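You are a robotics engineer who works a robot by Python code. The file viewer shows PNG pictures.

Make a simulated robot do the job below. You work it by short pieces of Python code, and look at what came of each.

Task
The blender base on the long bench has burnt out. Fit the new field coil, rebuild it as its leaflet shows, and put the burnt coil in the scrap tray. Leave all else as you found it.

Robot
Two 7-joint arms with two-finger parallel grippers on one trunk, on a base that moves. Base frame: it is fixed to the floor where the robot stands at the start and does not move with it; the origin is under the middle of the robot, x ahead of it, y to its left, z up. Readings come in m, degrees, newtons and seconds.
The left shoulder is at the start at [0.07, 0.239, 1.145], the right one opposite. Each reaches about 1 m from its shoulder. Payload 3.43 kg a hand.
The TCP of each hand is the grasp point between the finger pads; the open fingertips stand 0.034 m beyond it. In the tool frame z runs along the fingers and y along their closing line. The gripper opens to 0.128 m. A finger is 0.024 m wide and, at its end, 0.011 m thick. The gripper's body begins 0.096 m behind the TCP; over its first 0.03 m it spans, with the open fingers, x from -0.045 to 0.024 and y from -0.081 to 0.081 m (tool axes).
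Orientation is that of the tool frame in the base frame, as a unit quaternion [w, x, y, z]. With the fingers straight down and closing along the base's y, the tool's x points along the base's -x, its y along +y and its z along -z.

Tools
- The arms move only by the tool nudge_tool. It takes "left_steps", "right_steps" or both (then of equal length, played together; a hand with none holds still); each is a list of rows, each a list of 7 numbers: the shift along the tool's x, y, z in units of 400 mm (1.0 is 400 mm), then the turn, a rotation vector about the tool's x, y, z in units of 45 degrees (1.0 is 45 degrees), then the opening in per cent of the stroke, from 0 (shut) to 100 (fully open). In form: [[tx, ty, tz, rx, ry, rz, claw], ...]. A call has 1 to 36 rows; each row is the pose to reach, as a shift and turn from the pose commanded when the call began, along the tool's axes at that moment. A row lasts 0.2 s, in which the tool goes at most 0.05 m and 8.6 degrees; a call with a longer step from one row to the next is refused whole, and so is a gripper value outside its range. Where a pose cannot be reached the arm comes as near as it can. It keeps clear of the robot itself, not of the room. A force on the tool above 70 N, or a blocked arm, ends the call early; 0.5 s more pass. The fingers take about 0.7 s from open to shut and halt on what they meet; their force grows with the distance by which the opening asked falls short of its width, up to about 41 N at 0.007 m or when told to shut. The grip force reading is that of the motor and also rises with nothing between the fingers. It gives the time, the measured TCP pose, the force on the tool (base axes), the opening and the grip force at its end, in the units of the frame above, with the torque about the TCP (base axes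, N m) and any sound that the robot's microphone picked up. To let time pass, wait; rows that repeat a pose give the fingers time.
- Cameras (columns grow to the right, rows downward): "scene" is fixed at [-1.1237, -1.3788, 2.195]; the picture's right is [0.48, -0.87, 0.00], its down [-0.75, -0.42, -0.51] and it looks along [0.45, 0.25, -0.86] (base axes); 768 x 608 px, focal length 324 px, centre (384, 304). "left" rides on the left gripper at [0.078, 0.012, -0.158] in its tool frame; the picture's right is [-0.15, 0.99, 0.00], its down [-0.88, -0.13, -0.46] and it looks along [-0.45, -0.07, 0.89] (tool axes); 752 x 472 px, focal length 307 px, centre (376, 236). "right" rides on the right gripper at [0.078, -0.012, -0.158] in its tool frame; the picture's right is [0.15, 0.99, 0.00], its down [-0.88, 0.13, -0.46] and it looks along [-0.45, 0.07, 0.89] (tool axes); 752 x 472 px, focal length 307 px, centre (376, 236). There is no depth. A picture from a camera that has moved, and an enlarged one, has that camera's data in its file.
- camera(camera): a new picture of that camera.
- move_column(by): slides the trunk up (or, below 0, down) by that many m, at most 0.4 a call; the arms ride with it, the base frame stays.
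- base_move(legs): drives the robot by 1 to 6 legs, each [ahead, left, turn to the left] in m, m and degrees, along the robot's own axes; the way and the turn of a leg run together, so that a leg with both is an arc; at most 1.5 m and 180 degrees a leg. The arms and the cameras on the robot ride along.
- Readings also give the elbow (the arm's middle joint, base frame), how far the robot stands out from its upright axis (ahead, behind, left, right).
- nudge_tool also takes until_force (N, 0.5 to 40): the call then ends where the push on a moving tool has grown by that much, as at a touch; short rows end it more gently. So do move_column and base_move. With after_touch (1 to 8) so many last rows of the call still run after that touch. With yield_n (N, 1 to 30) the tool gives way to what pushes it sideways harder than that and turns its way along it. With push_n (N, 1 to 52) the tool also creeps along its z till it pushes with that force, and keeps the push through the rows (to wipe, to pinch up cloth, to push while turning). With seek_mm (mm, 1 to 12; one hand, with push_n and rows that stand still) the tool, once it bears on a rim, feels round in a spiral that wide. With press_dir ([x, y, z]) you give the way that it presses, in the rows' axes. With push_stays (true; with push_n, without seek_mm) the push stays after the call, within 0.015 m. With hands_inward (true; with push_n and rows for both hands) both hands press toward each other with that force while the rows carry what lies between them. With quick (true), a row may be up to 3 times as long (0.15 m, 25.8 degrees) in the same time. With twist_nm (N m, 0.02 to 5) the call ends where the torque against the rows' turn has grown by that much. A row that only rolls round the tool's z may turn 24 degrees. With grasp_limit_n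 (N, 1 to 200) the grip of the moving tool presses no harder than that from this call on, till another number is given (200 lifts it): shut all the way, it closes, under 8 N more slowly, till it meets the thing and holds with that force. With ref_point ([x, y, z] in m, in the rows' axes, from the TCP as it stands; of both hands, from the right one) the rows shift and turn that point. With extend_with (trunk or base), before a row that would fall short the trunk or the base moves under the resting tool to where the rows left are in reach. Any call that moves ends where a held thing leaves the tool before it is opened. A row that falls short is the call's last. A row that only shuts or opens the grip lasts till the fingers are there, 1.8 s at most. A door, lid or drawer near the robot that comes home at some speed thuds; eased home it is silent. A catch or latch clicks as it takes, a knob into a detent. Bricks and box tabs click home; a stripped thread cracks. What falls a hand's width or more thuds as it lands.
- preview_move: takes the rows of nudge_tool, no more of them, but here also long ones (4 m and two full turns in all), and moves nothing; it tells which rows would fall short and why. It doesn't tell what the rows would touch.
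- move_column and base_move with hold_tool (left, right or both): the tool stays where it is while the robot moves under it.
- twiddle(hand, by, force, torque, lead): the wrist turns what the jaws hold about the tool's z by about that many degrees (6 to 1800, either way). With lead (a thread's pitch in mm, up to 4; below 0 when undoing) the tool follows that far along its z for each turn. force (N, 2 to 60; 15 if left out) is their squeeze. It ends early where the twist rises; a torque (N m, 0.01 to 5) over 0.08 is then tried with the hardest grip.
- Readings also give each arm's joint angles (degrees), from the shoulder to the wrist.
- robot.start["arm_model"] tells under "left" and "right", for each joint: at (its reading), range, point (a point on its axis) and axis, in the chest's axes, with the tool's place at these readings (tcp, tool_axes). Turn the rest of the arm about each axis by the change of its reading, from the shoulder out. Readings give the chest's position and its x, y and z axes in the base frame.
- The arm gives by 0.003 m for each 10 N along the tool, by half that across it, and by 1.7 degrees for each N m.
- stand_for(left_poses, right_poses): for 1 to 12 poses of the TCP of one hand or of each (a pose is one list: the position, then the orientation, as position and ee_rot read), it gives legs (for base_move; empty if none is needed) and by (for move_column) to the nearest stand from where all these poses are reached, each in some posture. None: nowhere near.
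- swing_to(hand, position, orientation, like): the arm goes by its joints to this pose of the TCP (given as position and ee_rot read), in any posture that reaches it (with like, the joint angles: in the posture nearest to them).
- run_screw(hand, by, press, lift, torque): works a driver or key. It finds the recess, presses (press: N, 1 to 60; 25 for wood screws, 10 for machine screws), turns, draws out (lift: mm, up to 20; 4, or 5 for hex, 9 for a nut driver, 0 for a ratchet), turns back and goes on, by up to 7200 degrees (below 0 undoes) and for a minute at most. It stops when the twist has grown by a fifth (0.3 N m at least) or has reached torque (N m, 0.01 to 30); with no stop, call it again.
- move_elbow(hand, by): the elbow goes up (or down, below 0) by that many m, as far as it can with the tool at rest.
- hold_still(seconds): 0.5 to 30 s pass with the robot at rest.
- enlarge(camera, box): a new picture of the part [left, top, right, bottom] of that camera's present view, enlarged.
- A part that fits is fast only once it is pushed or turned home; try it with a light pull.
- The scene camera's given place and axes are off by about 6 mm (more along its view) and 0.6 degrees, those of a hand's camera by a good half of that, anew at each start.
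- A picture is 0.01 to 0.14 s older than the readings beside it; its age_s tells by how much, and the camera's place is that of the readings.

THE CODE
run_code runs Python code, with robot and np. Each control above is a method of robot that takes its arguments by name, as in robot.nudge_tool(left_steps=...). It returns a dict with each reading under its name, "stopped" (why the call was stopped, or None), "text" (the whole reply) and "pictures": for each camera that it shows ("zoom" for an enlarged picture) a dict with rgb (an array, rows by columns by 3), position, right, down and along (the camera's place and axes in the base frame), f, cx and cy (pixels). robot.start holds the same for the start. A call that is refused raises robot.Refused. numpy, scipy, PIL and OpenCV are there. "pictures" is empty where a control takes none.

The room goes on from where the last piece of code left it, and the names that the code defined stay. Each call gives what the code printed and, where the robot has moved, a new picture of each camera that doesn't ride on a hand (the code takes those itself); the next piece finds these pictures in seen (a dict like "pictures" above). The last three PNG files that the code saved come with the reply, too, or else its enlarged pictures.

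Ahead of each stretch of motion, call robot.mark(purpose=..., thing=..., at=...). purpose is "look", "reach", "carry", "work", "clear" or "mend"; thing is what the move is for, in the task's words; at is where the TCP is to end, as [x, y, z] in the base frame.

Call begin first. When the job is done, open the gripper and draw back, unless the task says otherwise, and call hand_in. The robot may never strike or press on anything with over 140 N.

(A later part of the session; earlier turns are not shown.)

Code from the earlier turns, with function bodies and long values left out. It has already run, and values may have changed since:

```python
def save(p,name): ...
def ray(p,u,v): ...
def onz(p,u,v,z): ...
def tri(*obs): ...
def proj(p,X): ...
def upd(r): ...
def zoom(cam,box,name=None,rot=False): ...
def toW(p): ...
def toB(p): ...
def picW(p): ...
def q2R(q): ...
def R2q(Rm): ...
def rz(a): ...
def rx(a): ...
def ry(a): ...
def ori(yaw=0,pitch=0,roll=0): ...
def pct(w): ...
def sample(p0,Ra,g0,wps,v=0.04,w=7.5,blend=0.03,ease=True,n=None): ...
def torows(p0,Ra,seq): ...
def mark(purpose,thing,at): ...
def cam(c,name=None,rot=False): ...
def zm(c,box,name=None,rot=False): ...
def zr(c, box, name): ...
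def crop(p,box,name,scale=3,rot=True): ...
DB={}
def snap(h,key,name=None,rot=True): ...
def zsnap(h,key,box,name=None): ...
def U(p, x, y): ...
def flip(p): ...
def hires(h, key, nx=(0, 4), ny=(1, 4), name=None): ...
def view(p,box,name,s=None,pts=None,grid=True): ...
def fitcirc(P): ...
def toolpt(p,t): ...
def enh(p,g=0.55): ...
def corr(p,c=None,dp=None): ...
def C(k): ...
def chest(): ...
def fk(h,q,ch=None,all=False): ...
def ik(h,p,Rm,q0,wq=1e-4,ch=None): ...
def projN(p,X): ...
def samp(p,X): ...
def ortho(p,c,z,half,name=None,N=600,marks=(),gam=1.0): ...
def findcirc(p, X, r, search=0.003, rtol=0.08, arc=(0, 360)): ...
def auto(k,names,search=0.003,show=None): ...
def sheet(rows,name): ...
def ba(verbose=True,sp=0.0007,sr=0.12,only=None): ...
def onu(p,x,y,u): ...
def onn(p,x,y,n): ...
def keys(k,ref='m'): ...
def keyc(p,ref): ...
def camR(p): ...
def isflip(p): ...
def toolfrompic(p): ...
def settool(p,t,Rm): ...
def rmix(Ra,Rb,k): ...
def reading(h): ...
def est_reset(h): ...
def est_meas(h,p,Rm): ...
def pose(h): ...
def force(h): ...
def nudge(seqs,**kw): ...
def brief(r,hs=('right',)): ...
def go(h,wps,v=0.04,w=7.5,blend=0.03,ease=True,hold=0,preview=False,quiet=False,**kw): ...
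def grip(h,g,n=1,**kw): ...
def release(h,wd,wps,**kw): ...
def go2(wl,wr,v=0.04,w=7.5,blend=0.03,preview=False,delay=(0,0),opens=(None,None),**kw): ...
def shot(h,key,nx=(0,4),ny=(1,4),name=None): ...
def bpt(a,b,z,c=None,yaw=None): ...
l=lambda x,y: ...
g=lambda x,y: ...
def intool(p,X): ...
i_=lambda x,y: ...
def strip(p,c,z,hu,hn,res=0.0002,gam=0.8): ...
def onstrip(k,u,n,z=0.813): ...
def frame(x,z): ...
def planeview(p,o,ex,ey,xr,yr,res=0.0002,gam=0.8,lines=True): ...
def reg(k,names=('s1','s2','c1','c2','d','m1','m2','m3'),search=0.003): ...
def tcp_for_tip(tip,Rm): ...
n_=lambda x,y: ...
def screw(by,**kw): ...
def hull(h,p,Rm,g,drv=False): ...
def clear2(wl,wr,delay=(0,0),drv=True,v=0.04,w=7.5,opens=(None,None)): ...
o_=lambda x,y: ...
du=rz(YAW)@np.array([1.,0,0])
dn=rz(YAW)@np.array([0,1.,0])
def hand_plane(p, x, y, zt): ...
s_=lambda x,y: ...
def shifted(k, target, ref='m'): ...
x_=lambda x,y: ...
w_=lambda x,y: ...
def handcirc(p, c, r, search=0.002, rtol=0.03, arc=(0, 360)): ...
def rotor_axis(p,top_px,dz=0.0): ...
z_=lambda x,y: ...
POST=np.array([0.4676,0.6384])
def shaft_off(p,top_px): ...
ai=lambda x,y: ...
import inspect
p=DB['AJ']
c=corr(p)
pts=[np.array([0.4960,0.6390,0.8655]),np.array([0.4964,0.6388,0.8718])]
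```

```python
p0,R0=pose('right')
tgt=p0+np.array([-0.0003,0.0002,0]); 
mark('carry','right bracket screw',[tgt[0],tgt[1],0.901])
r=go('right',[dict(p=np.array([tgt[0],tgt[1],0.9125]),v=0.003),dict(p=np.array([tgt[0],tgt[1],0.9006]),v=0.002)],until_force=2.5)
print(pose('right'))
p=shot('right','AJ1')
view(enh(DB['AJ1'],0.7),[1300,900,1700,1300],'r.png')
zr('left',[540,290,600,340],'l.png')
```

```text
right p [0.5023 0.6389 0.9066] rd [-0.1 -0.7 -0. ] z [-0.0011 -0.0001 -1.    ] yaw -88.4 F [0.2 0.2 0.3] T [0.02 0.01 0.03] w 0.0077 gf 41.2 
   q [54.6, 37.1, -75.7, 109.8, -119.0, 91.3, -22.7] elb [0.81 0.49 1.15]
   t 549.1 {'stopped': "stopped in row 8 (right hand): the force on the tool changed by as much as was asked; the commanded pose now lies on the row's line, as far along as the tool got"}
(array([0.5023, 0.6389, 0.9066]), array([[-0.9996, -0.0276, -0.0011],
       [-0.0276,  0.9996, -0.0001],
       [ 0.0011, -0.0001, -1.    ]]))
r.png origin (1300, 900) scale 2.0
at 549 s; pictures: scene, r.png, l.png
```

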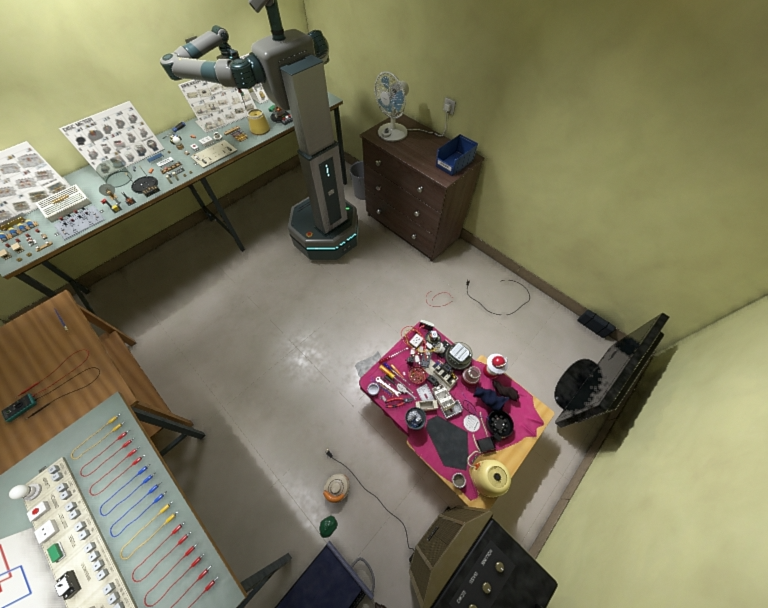

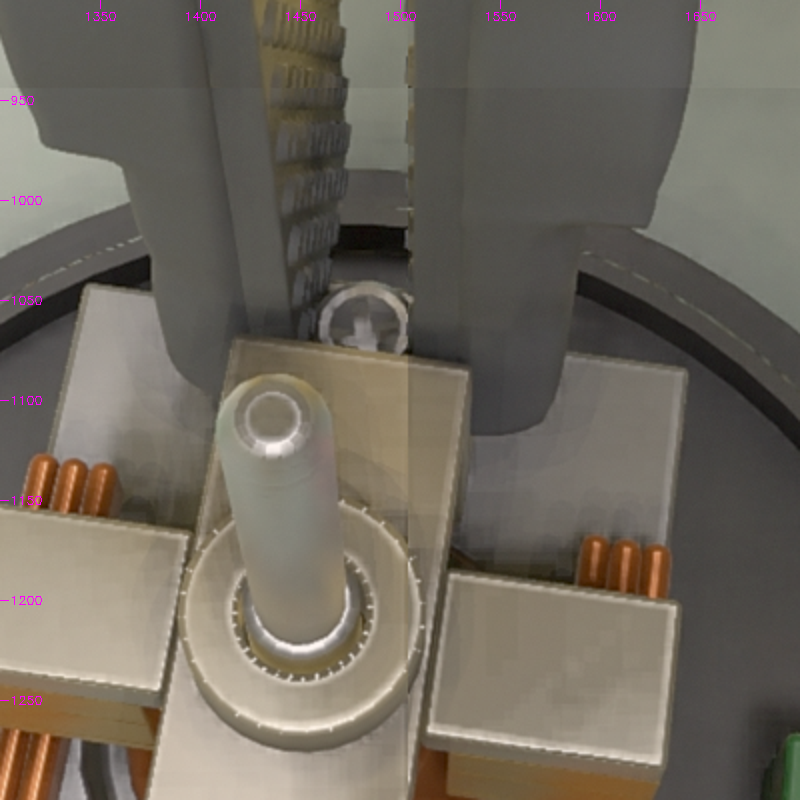

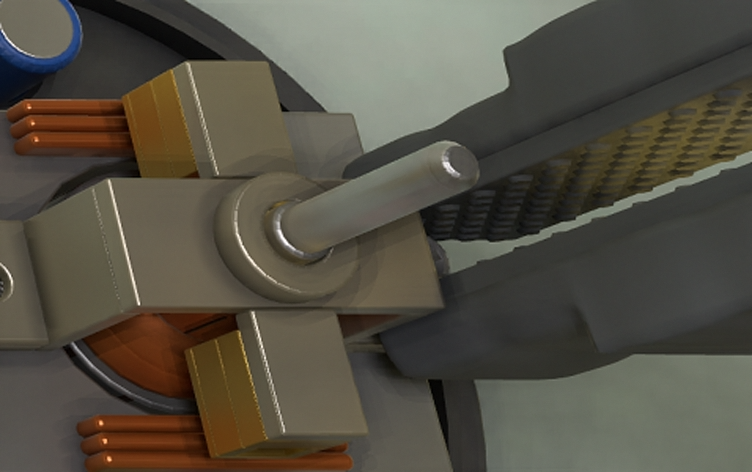

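```python
for k in DB:
    p=DB[k]
    try:
        t=p['tool']
        print(k,p['hand'],np.round(t[0],4),np.round(t[1][:,2],3), round(p.get('w',-1),4))
    except Exception as e: print(k,'?',e)
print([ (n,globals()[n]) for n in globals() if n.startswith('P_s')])
zr('left',[522,308,538,320],'l.png')
```

```text
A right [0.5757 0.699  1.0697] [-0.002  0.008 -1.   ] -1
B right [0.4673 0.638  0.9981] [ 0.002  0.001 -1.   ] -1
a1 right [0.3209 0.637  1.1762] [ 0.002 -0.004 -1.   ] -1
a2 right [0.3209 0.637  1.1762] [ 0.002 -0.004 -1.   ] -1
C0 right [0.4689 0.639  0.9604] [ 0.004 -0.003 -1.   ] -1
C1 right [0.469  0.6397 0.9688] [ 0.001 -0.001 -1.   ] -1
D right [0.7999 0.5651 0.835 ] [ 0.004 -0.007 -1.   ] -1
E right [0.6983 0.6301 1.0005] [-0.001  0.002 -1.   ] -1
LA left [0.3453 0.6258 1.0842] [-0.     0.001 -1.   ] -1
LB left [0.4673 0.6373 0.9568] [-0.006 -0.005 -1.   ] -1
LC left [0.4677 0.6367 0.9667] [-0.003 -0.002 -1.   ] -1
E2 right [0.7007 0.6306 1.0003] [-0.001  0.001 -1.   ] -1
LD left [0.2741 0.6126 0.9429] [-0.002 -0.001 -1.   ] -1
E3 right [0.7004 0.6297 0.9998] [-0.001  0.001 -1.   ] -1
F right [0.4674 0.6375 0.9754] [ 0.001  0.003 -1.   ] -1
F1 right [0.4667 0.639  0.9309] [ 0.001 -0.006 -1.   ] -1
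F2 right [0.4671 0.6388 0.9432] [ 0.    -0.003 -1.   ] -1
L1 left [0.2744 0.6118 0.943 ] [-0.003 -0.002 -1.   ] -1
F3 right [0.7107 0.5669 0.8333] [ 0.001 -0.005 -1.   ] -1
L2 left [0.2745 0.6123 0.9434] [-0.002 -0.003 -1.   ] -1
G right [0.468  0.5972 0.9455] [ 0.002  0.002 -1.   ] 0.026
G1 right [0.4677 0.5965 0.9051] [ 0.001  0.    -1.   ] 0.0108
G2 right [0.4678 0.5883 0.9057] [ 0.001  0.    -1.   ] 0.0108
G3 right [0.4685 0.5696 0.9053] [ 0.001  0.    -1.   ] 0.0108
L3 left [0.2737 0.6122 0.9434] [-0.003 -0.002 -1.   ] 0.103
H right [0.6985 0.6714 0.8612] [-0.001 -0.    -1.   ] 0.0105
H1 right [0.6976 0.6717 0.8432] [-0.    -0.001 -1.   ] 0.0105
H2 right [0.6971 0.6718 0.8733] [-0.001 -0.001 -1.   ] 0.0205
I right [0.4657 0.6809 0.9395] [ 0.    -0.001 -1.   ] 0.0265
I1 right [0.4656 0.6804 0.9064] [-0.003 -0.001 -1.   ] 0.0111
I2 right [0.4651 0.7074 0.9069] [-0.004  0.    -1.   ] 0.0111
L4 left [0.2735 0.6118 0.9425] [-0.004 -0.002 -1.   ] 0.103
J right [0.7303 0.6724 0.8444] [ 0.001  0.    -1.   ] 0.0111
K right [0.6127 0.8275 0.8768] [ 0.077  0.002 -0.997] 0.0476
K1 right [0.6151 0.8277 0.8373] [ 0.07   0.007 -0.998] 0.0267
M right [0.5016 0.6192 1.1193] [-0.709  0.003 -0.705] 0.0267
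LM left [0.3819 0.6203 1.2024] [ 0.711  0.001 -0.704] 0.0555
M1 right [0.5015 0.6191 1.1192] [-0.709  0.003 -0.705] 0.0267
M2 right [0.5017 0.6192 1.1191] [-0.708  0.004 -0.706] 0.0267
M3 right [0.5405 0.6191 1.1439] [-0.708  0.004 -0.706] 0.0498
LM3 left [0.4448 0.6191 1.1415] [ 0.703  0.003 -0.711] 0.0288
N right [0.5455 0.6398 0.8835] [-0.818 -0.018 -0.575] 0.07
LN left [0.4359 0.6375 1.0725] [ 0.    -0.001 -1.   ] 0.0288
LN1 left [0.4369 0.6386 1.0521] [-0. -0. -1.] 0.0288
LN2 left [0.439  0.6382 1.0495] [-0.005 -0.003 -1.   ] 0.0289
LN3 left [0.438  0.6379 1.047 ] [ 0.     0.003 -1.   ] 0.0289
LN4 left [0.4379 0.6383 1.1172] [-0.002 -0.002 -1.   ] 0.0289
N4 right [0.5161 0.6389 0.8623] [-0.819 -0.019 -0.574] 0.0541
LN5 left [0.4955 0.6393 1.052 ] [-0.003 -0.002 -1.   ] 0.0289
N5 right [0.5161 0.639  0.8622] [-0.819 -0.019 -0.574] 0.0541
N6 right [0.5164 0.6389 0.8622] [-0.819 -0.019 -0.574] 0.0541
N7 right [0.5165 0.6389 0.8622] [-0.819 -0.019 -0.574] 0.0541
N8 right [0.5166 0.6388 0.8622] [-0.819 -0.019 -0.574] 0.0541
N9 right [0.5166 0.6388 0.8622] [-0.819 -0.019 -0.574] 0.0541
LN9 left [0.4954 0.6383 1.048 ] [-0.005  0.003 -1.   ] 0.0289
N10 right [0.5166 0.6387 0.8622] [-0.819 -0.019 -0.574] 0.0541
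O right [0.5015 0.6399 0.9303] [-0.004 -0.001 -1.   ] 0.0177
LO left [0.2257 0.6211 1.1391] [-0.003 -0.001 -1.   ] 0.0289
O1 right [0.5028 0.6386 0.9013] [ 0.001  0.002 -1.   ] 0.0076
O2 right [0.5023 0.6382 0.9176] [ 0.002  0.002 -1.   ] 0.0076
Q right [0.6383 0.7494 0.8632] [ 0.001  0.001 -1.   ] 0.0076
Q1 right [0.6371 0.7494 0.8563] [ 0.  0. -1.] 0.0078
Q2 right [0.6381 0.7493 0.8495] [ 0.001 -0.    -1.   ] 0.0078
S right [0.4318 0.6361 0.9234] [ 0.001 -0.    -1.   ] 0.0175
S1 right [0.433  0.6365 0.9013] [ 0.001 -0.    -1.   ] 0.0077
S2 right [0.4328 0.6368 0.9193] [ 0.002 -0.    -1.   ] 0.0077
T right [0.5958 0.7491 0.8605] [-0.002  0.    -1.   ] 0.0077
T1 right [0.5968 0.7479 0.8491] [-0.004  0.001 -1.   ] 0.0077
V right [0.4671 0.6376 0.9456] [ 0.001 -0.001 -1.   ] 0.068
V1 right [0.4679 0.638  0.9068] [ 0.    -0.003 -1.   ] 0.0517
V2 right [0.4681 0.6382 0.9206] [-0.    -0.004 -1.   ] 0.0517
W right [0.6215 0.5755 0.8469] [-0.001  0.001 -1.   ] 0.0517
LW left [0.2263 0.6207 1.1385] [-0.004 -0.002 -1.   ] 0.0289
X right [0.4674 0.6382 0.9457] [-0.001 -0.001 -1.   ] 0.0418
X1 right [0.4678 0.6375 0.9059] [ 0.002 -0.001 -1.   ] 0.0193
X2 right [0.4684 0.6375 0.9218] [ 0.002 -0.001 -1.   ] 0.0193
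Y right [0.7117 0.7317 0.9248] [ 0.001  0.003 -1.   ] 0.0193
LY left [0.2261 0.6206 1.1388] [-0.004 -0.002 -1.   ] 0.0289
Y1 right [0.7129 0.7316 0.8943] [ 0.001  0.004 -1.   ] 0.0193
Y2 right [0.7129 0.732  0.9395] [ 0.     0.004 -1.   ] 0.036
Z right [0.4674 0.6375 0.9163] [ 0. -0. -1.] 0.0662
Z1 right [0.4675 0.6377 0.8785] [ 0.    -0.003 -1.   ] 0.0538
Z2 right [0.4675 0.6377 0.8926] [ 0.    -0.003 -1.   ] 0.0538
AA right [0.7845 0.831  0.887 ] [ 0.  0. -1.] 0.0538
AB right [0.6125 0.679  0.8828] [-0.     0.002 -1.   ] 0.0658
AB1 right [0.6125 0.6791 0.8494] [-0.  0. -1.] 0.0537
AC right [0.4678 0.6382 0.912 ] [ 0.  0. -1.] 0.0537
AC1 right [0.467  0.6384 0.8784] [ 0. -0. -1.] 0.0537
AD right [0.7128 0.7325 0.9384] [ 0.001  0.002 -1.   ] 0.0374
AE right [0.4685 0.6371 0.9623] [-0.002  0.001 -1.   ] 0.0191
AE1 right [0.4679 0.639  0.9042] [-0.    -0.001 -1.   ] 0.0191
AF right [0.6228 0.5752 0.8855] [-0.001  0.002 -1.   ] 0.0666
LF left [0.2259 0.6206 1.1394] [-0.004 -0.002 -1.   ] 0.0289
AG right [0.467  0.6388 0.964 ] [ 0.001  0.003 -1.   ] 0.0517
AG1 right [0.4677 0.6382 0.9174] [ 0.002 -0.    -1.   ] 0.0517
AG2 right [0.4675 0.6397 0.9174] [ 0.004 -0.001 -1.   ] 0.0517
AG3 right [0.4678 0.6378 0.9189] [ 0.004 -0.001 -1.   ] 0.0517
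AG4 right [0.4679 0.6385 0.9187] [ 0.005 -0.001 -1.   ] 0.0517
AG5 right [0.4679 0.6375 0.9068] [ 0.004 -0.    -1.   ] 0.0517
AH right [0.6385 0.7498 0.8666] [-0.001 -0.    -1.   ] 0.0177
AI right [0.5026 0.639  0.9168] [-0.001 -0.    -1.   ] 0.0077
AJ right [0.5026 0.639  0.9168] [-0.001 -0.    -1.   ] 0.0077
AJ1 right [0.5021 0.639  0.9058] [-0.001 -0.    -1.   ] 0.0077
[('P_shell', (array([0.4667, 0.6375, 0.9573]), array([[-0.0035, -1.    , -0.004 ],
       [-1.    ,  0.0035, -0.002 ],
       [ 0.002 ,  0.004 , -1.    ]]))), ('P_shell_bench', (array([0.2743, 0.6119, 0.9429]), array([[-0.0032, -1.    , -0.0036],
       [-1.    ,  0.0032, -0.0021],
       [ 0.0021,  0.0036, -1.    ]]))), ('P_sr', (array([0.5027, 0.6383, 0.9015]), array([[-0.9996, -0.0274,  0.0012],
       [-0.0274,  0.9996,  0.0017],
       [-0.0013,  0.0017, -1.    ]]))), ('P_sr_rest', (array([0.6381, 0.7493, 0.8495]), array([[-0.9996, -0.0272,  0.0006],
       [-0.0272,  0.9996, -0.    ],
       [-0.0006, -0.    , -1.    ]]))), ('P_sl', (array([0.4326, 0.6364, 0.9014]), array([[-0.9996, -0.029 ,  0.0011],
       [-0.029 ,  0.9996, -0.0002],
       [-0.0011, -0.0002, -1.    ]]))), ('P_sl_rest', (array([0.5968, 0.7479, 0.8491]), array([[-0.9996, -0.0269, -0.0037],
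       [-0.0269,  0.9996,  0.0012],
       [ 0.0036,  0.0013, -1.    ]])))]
at 549 s; pictures: l.png
```

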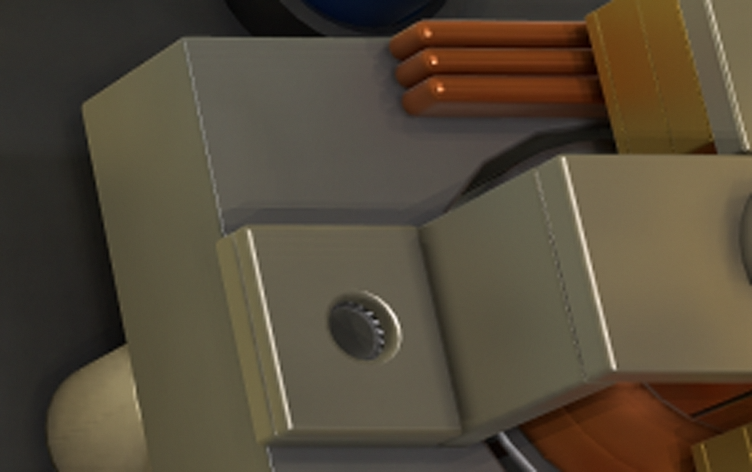

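```python
from PIL import Image
def side(names,out):
    ims=[Image.open(n) for n in names]
    W=sum(i.width for i in ims);H=max(i.height for i in ims)
    o=Image.new('RGB',(W,H));x=0
    for i in ims: o.paste(i,(x,0));x+=i.width
    o.save(out)
view(enh(DB['O1'],0.7),[1350,950,1650,1250],'a.png',s=2)
view(enh(DB['O2'],0.7),[1350,950,1650,1250],'b.png',s=2)
view(enh(DB['AJ1'],0.7),[1350,950,1650,1250],'c.png',s=2)
side(['a.png','b.png','c.png'],'cmp.png')
for k in ['AE1','AE']:
    c=corr(DB[k]); print(k,proj(c,np.array([0.496,0.639,0.862])),proj(c,np.array([0.4392,0.6373,0.862])))
c=corr(DB['AE1']); x,y=proj(c,np.array([0.496,0.639,0.862]))
view(enh(DB['AE1'],0.7),[int(x)-80,int(y)-80,int(x)+80,int(y)+80],'a.png',s=4)
x,y=proj(c,np.array([0.4392,0.6373,0.862]))
view(enh(DB['AE1'],0.7),[int(x)-80,int(y)-80,int(x)+80,int(y)+80],'b.png',s=4)
side(['a.png','b.png'],'cmp2.png')
c=corr(DB['AG5']); x,y=proj(c,np.array([0.496,0.639,0.865]))
view(enh(DB['AG5'],0.7),[int(x)-80,int(y)-80,int(x)+80,int(y)+80],'a.png',s=4)
x,y=proj(c,np.array([0.4392,0.6373,0.865]))
view(enh(DB['AG5'],0.7),[int(x)-80,int(y)-80,int(x)+80,int(y)+80],'b.png',s=4)
side(['a.png','b.png'],'cmp3.png')
import os
for n in ['cmp.png','cmp2.png','cmp3.png']: Image.open(n).copy().save(n)
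```

```text
a.png origin (1350, 950) scale 2
b.png origin (1350, 950) scale 2
c.png origin (1350, 950) scale 2
AE1 [1516.9571  917.3601] [1468.1266 1222.6921]
AE [1506.6542 1040.2064] [1466.8631 1295.3288]
a.png origin (1436, 837) scale 4
b.png origin (1388, 1142) scale 4
a.png origin (1428, 836) scale 4
b.png origin (1379, 1141) scale 4
at 549 s; pictures: cmp.png, cmp2.png, cmp3.png
```

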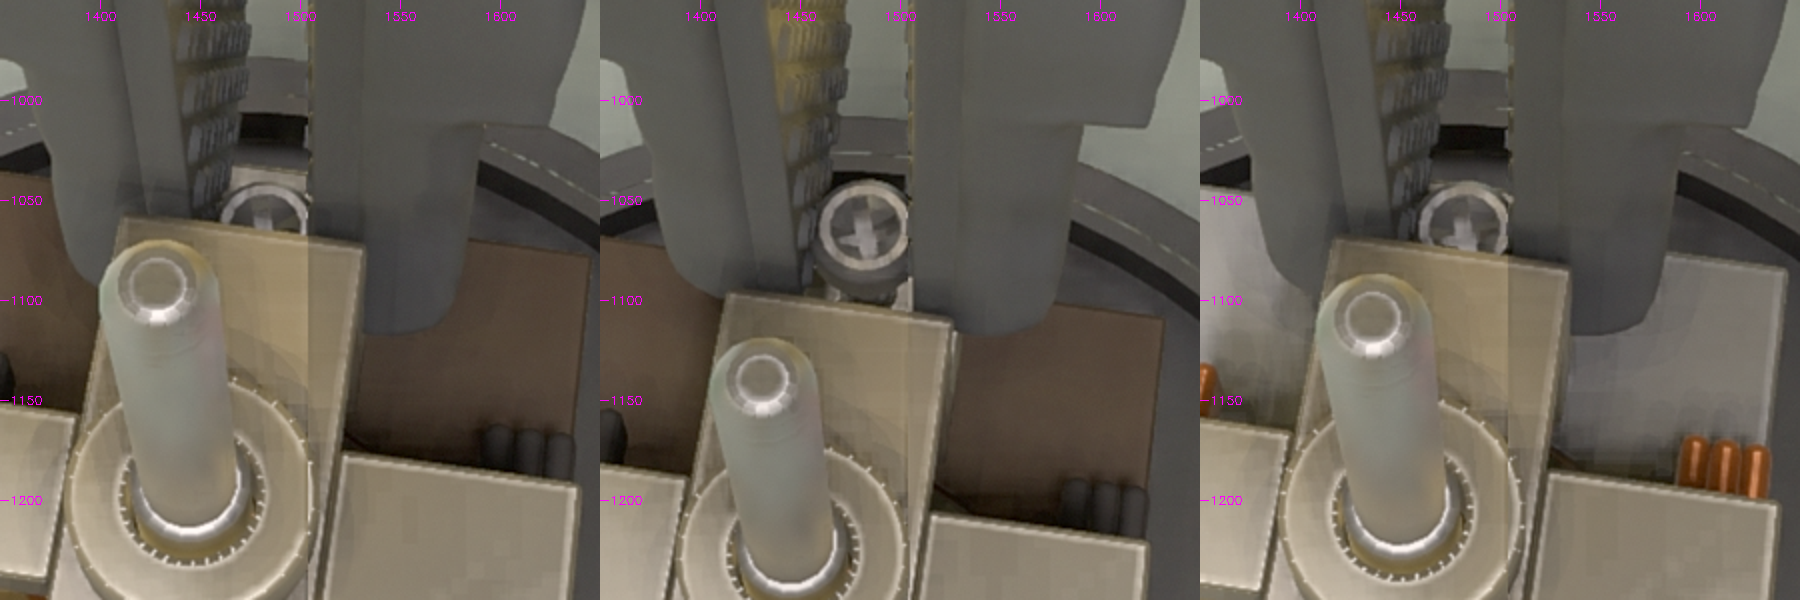

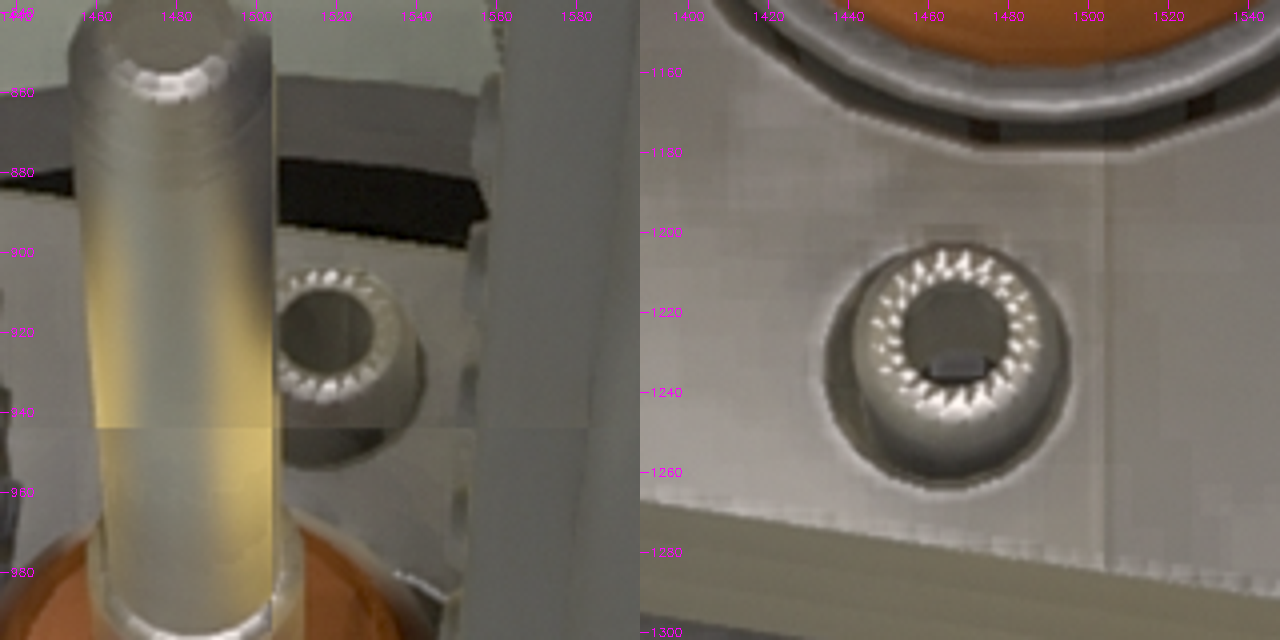

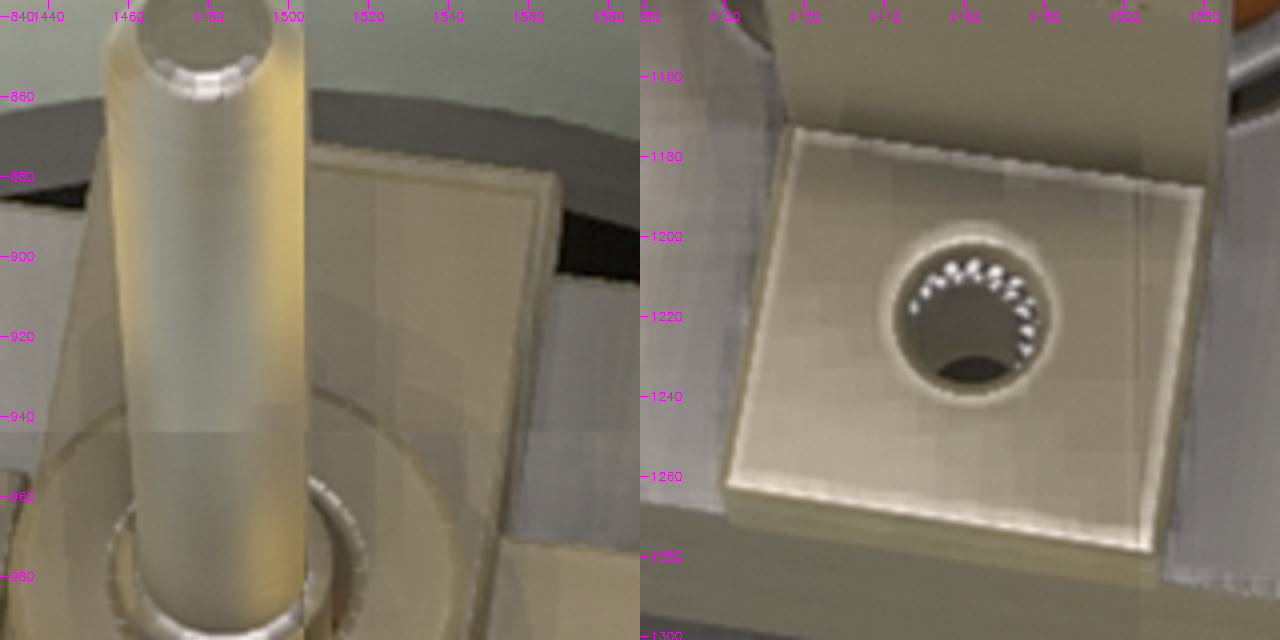

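```python
for k,nm in [('O1','a.png'),('O2','b.png'),('AJ1','c.png')]:
    view(enh(DB[k],0.7),[1390,1020,1550,1180],nm,s=4)
side(['a.png','b.png','c.png'],'cmp.png')
for k in ['O1','O2','AJ','AJ1']:
    c=corr(DB[k])
    try:
        s=findcirc(c,np.array([0.4677,0.6383,0.934]),0.0022,search=0.002,rtol=0.2)
        print(k,'shaft',s)
    except Exception as e: print(e)
```

```text
a.png origin (1390, 1020) scale 4
b.png origin (1390, 1020) scale 4
c.png origin (1390, 1020) scale 4
O1 shaft (array([0.4684, 0.6388, 0.934 ]), np.float64(0.0023166666666666665), 0.7363194012324147)
O2 shaft (array([0.4676, 0.6381, 0.934 ]), np.float64(0.0016000000000000003), 0.7400755383859682)
AJ shaft (array([0.4674, 0.6382, 0.934 ]), np.float64(0.0016800000000000003), 0.799825955347667)
AJ1 shaft (array([0.4678, 0.6386, 0.934 ]), np.float64(0.0023166666666666665), 0.6984830902714262)
at 549 s; pictures: b.png, c.png, cmp.png
```

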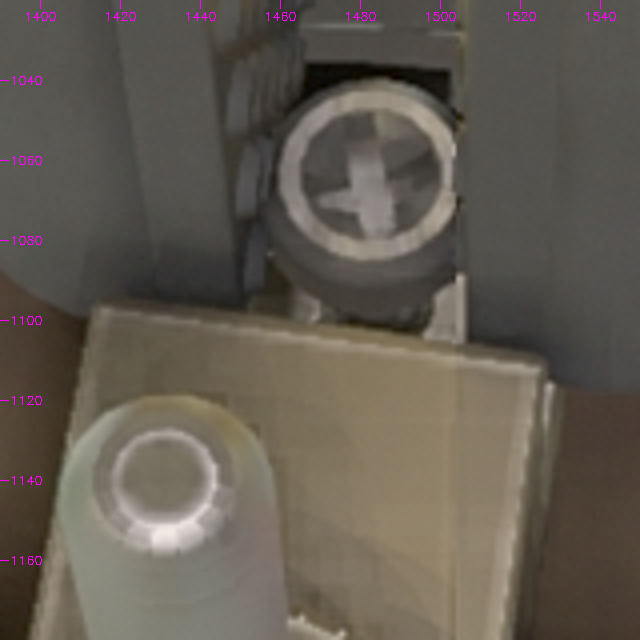

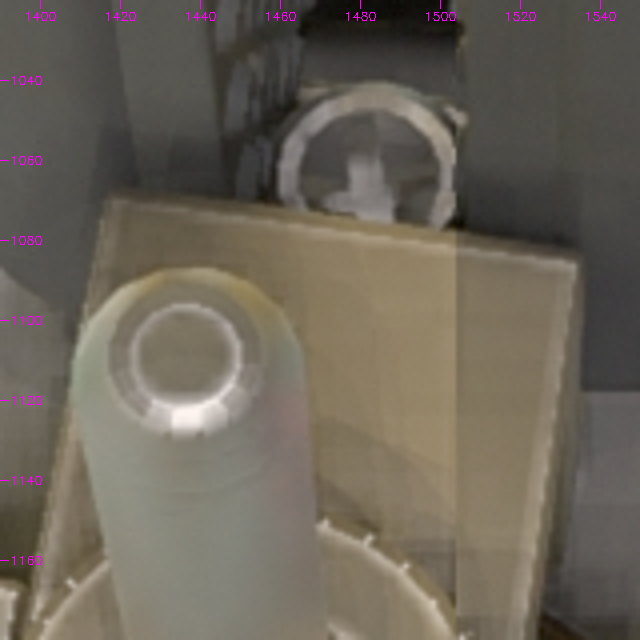

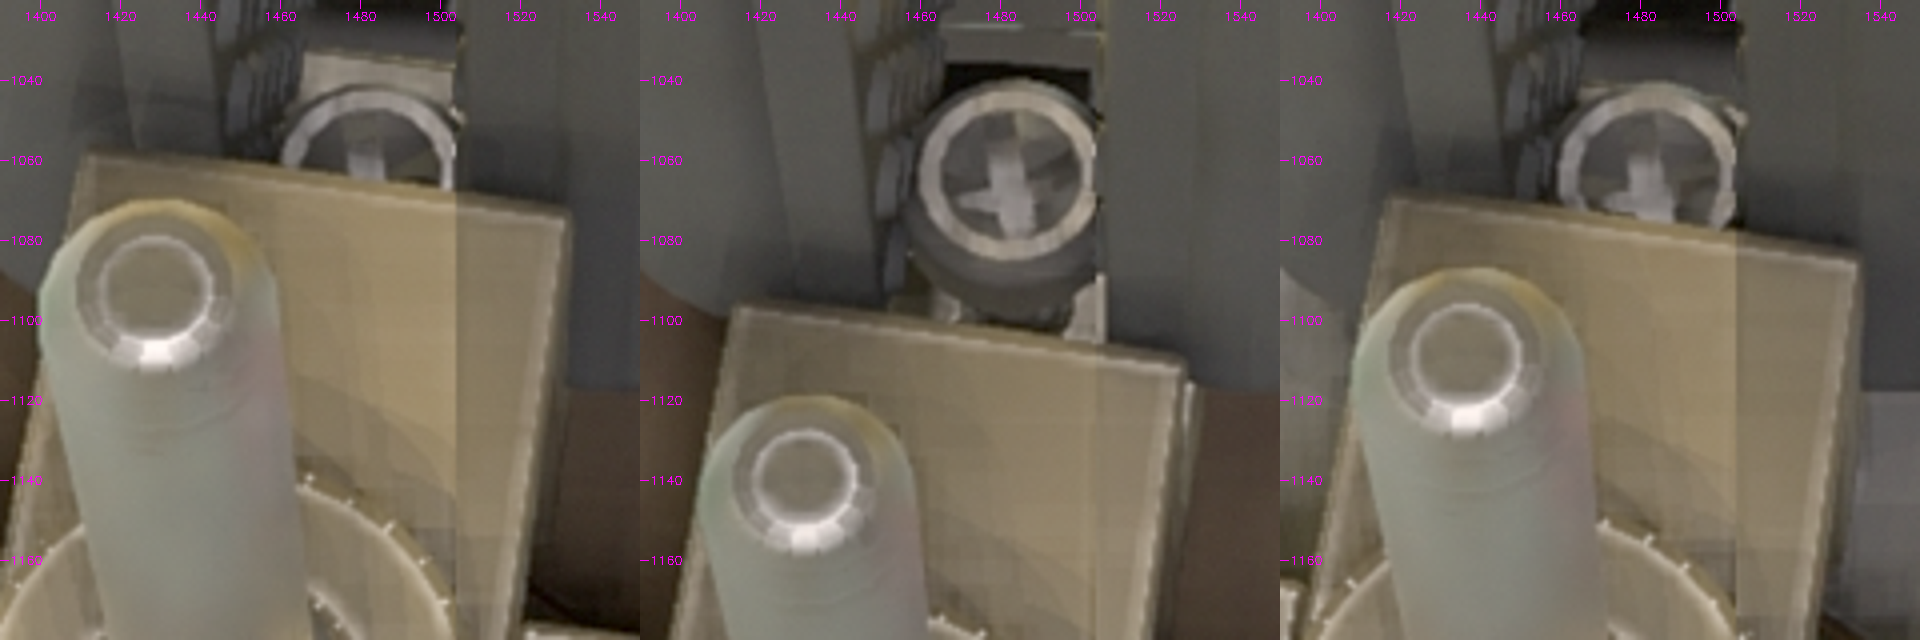

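```python
D={'O1':[(1410.5,1058.5),(1532.5,1073),(1429,1092.3)],'O2':[(1413,1096),(1526.5,1109),(1431,1139.3)],'AJ1':[(1416.5,1069),(1535,1084.5),(1436.3,1108.7)]}
np.set_printoptions(precision=5,suppress=True)
for k,v in D.items():
    c=corr(DB[k]); t=DB[k]['tool']
    a=onz(c,*v[0],0.891);b=onz(c,*v[1],0.891);s=onz(c,*v[2],0.934)
    hd=hand_plane(c,1482,1063,0.0291)
    print(k,'corners',a,b,'w',np.linalg.norm(a-b),'mid',(a+b)/2,'shaft',s,'head tool',hd)
    hw=t[0]+t[1]@np.array(hd) if np.linalg.norm(hd)<0.1 else hd
    print('   head',hw,'head-mid',hw-(a+b)/2, 'head-shaft',hw-s)
print(robot.hold_still.__doc__)
print(force('right'))
```

```text
O1 corners [0.48842 0.64731 0.891  ] [0.48925 0.62953 0.891  ] w 0.017802103050486354 mid [0.48883 0.63842 0.891  ] shaft [0.46862 0.63802 0.934  ] head tool [ 0.00698 -0.00208  0.0291 ]
   head [0.49596 0.63638 0.87214] head-mid [ 0.00713 -0.00204 -0.01886] head-shaft [ 0.02734 -0.00164 -0.06186]
O2 corners [0.48799 0.64774 0.891  ] [0.48894 0.62985 0.891  ] w 0.017918810641234916 mid [0.48847 0.63879 0.891  ] shaft [0.46814 0.63838 0.934  ] head tool [ 0.00698 -0.00208  0.0291 ]
   head [0.49541 0.636   0.88852] head-mid [ 0.00694 -0.00279 -0.00248] head-shaft [ 0.02727 -0.00238 -0.04548]
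AJ1 corners [0.4879 0.6472 0.891 ] [0.48853 0.62949 0.891  ] w 0.017718189599459963 mid [0.48822 0.63835 0.891  ] shaft [0.46789 0.63795 0.934  ] head tool [ 0.00698 -0.00208  0.0291 ]
   head [0.49514 0.63676 0.87673] head-mid [ 0.00692 -0.00158 -0.01427] head-shaft [ 0.02725 -0.00118 -0.05727]
None
[0.16495 0.15097 0.3    ]
at 549 s; pictures: none, as the robot has not moved
```

```python
p0,R0=pose('right'); print(p0)
tgt=p0+np.array([0.0001,-0.0006,0]); 
r=go('right',[dict(p=np.array([tgt[0],tgt[1],p0[2]+0.0004]),v=0.001,b=0.0),dict(p=np.array([tgt[0],tgt[1],0.9008]),v=0.0015)],until_force=3.5,blend=0.0002)
print(pose('right'))
p=shot('right','AJ2')
view(enh(DB['AJ2'],0.7),[1390,1020,1550,1180],'r.png',s=4)
```

```text
[0.5021  0.63904 0.90582]
right p [0.50235 0.63827 0.9046 ] rd [ 0.5 -0.5 -0. ] z [-0.00152 -0.00015 -1.     ] yaw -88.4 F [ 0.8  0.9 -0.2] T [ 0.04 -0.03  0.  ] w 0.0077 gf 41.2 
   q [54.6, 37.1, -75.8, 109.9, -119.1, 91.4, -22.6] elb [0.8  0.49 1.15]
   t 550.6 {'stopped': "stopped in row 5 (right hand): the force on the tool changed by as much as was asked; the commanded pose now lies on the row's line, as far along as the tool got"}
(array([0.50235, 0.63827, 0.9046 ]), array([[-0.99962, -0.02739, -0.00152],
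       [-0.02739,  0.99962, -0.00015],
       [ 0.00153, -0.00011, -1.     ]]))
r.png origin (1390, 1020) scale 4
at 551 s; pictures: scene, r.png
```

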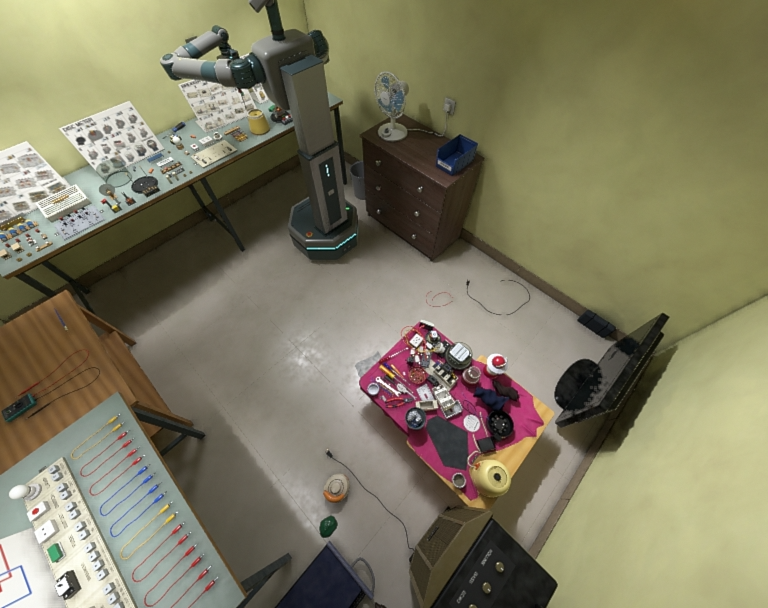

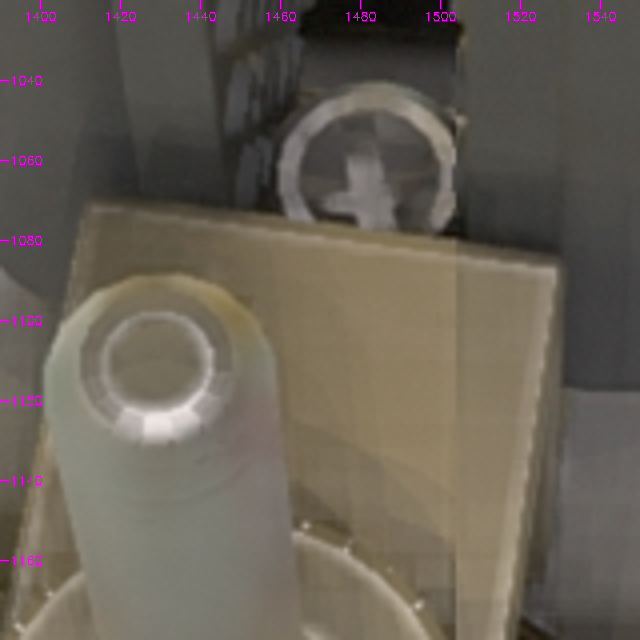

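```python
p0,R0=pose('right'); print(p0)
print(robot.nudge_tool.__doc__)
rows=[[0,0,0.0007/0.4,0,0,0,0],[0,0,0.0014/0.4,0,0,0,0]]+[[0,0,0.0014/0.4,0,0,0,0]]*3
seq=[(p0+np.array([0,0,-d]),R0,0.0) for d in (0.0007,0.0014,0.0014,0.0014,0.0014)]
s=sample(p0,R0,0.0,[dict(p=p0+np.array([0,0,-0.0014]),v=0.001)])
print(type(s),len(s),s[0])
```

```text
[0.50239 0.63832 0.90491]
None
<class 'list'> 2 (array([0.50239, 0.63832, 0.90421]), array([[-0.99962, -0.02755, -0.00154],
       [-0.02755,  0.99962, -0.00007],
       [ 0.00154, -0.00002, -1.     ]]), 0.0)
at 551 s; pictures: none, as the robot has not moved
```

```python
r=nudge({'right':seq})
brief(r)
print(r['text'][:1500])
p=shot('right','AJ3')
view(enh(DB['AJ3'],0.7),[1390,1020,1550,1180],'r.png',s=4)
print(pose('right'))
```

```text
right p [0.50242 0.63818 0.90398] rd [ 0.1 -0.6  0.9] z [-0.00186  0.00011 -1.     ] yaw -88.4 F [-0.1  0.8  1.6] T [ 0.    0.02 -0.02] w 0.0077 gf 41.3 
   q [54.5, 37.2, -75.7, 109.9, -119.1, 91.3, -22.6] elb [0.8  0.49 1.15]
   t 551.7 {'stopped': None, 'left_mean force': [-0.34, -0.17, -0.87], 'right_mean force': [0.37, 0.17, 1.84]}
clock: 551.7
left_position: [0.3875, 0.5353, 1.1384]
left_ee_rot: [-0.002, -0.671, 0.741, 0.001]
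left_ft_force: [-0.1, -0.3, -1.7]
left_mean force: [-0.34, -0.17, -0.87]
left_wrist_torque: [0.0, 0.02, 0.01]
left_gripper_width: 0.0289
left_grasp_force: 40.5
left_joint angles: [85.5, 31.8, -80.4, 119.2, 90.1, -98.3, 97.1]
left_elbow: [0.0531, 0.5715, 1.329]
right_position: [0.658, 0.4755, 0.9049]
right_ee_rot: [-0.002, 0.125, 0.992, 0.001]
right_ft_force: [0.1, 0.8, 1.6]
right_mean force: [0.37, 0.17, 1.84]
right_wrist_torque: [0.01, 0.02, -0.02]
right_gripper_width: 0.0077
right_grasp_force: 41.3
right_joint angles: [54.5, 37.2, -75.7, 109.9, -119.1, 91.3, -22.6]
right_elbow: [0.907, 0.2481, 1.1511]
right joints allow a turn about the tool's z of: [210.0, -160.0]
trunk travel left (down, up): [-0.834, 0.106]
robot x, y, heading: [0.355, 0.0201, 74.1]
stands out: [0.587, 0.299, 0.51, 0.549]
chest position: [0.3557, 0.025, 1.3534]
chest axes: [[0.2709, 0.9626, -0.0041], [-0.9626, 0.2709, 0.0001], [0.0012, 0.0039, 1.0]]
r.png origin (1390, 1020) scale 4
(array([0.50242, 0.63821, 0.90437]), array([[-0.99962, -0.02757, -0.00203],
       [-0.02757,  0.99962,  0.00028],
       [ 0.00202,  0.00034, -1.     ]]))
at 552 s; pictures: scene, r.png
```

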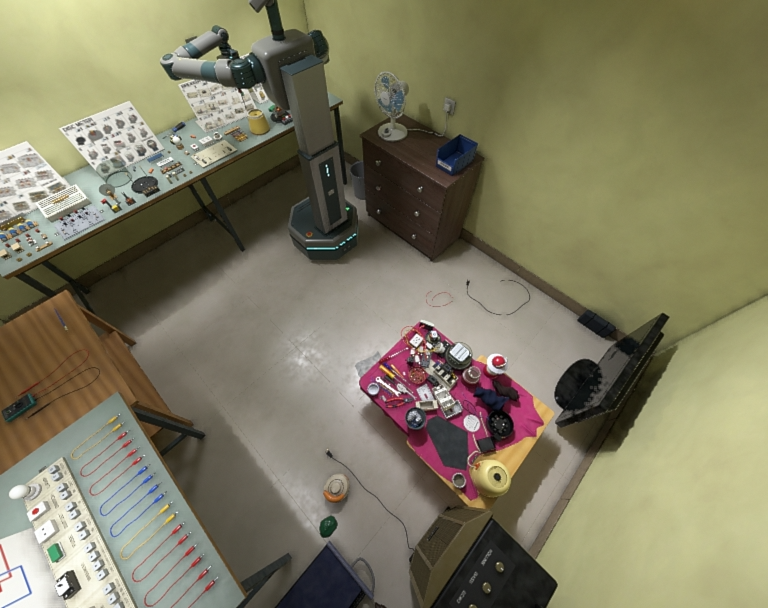

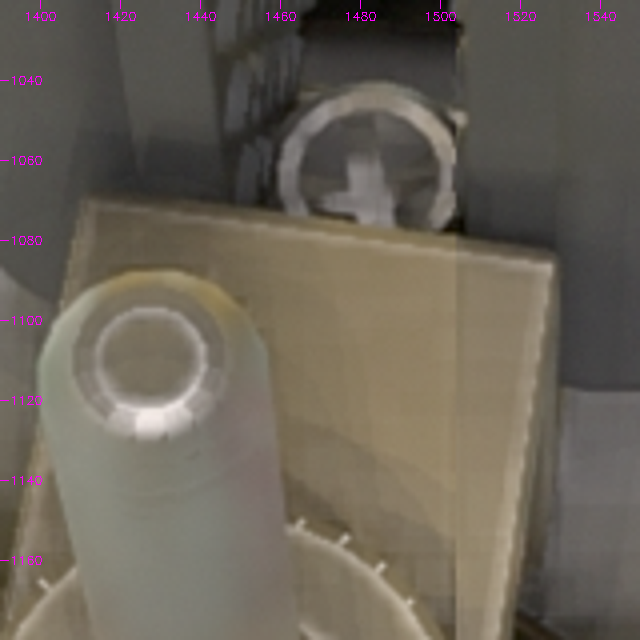

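```python
for k,nm in [('O2','a.png'),('AJ','b.png'),('Q','c.png')]:
    view(enh(DB[k],0.6),[1442,1030,1522,1130],nm,s=7)
side(['a.png','b.png','c.png'],'cmp.png')
for k,nm in [('O1','a.png'),('AJ3','b.png')]:
    c=corr(DB[k]); x,y=proj(c,np.array([0.4392,0.6373,0.865])); print(x,y)
    view(enh(DB[k],0.7),[int(x)-80,int(y)-80,int(x)+80,int(y)+80],nm,s=5)
side(['a.png','b.png'],'cmp2.png')
view(enh(DB['AJ3'],0.7),[1100,900,1900,1700],'cmp3.png')
for n in ['cmp.png','cmp2.png','cmp3.png']: Image.open(n).copy().save(n)
```

```text
a.png origin (1442, 1030) scale 7
b.png origin (1442, 1030) scale 7
c.png origin (1442, 1030) scale 7
1420.2983037082233 1448.0467676246358
a.png origin (1340, 1368) scale 5
1419.4165854680568 1445.559987288066
b.png origin (1339, 1365) scale 5
cmp3.png origin (1100, 900) scale 1.0
at 552 s; pictures: cmp.png, cmp2.png, cmp3.png
```

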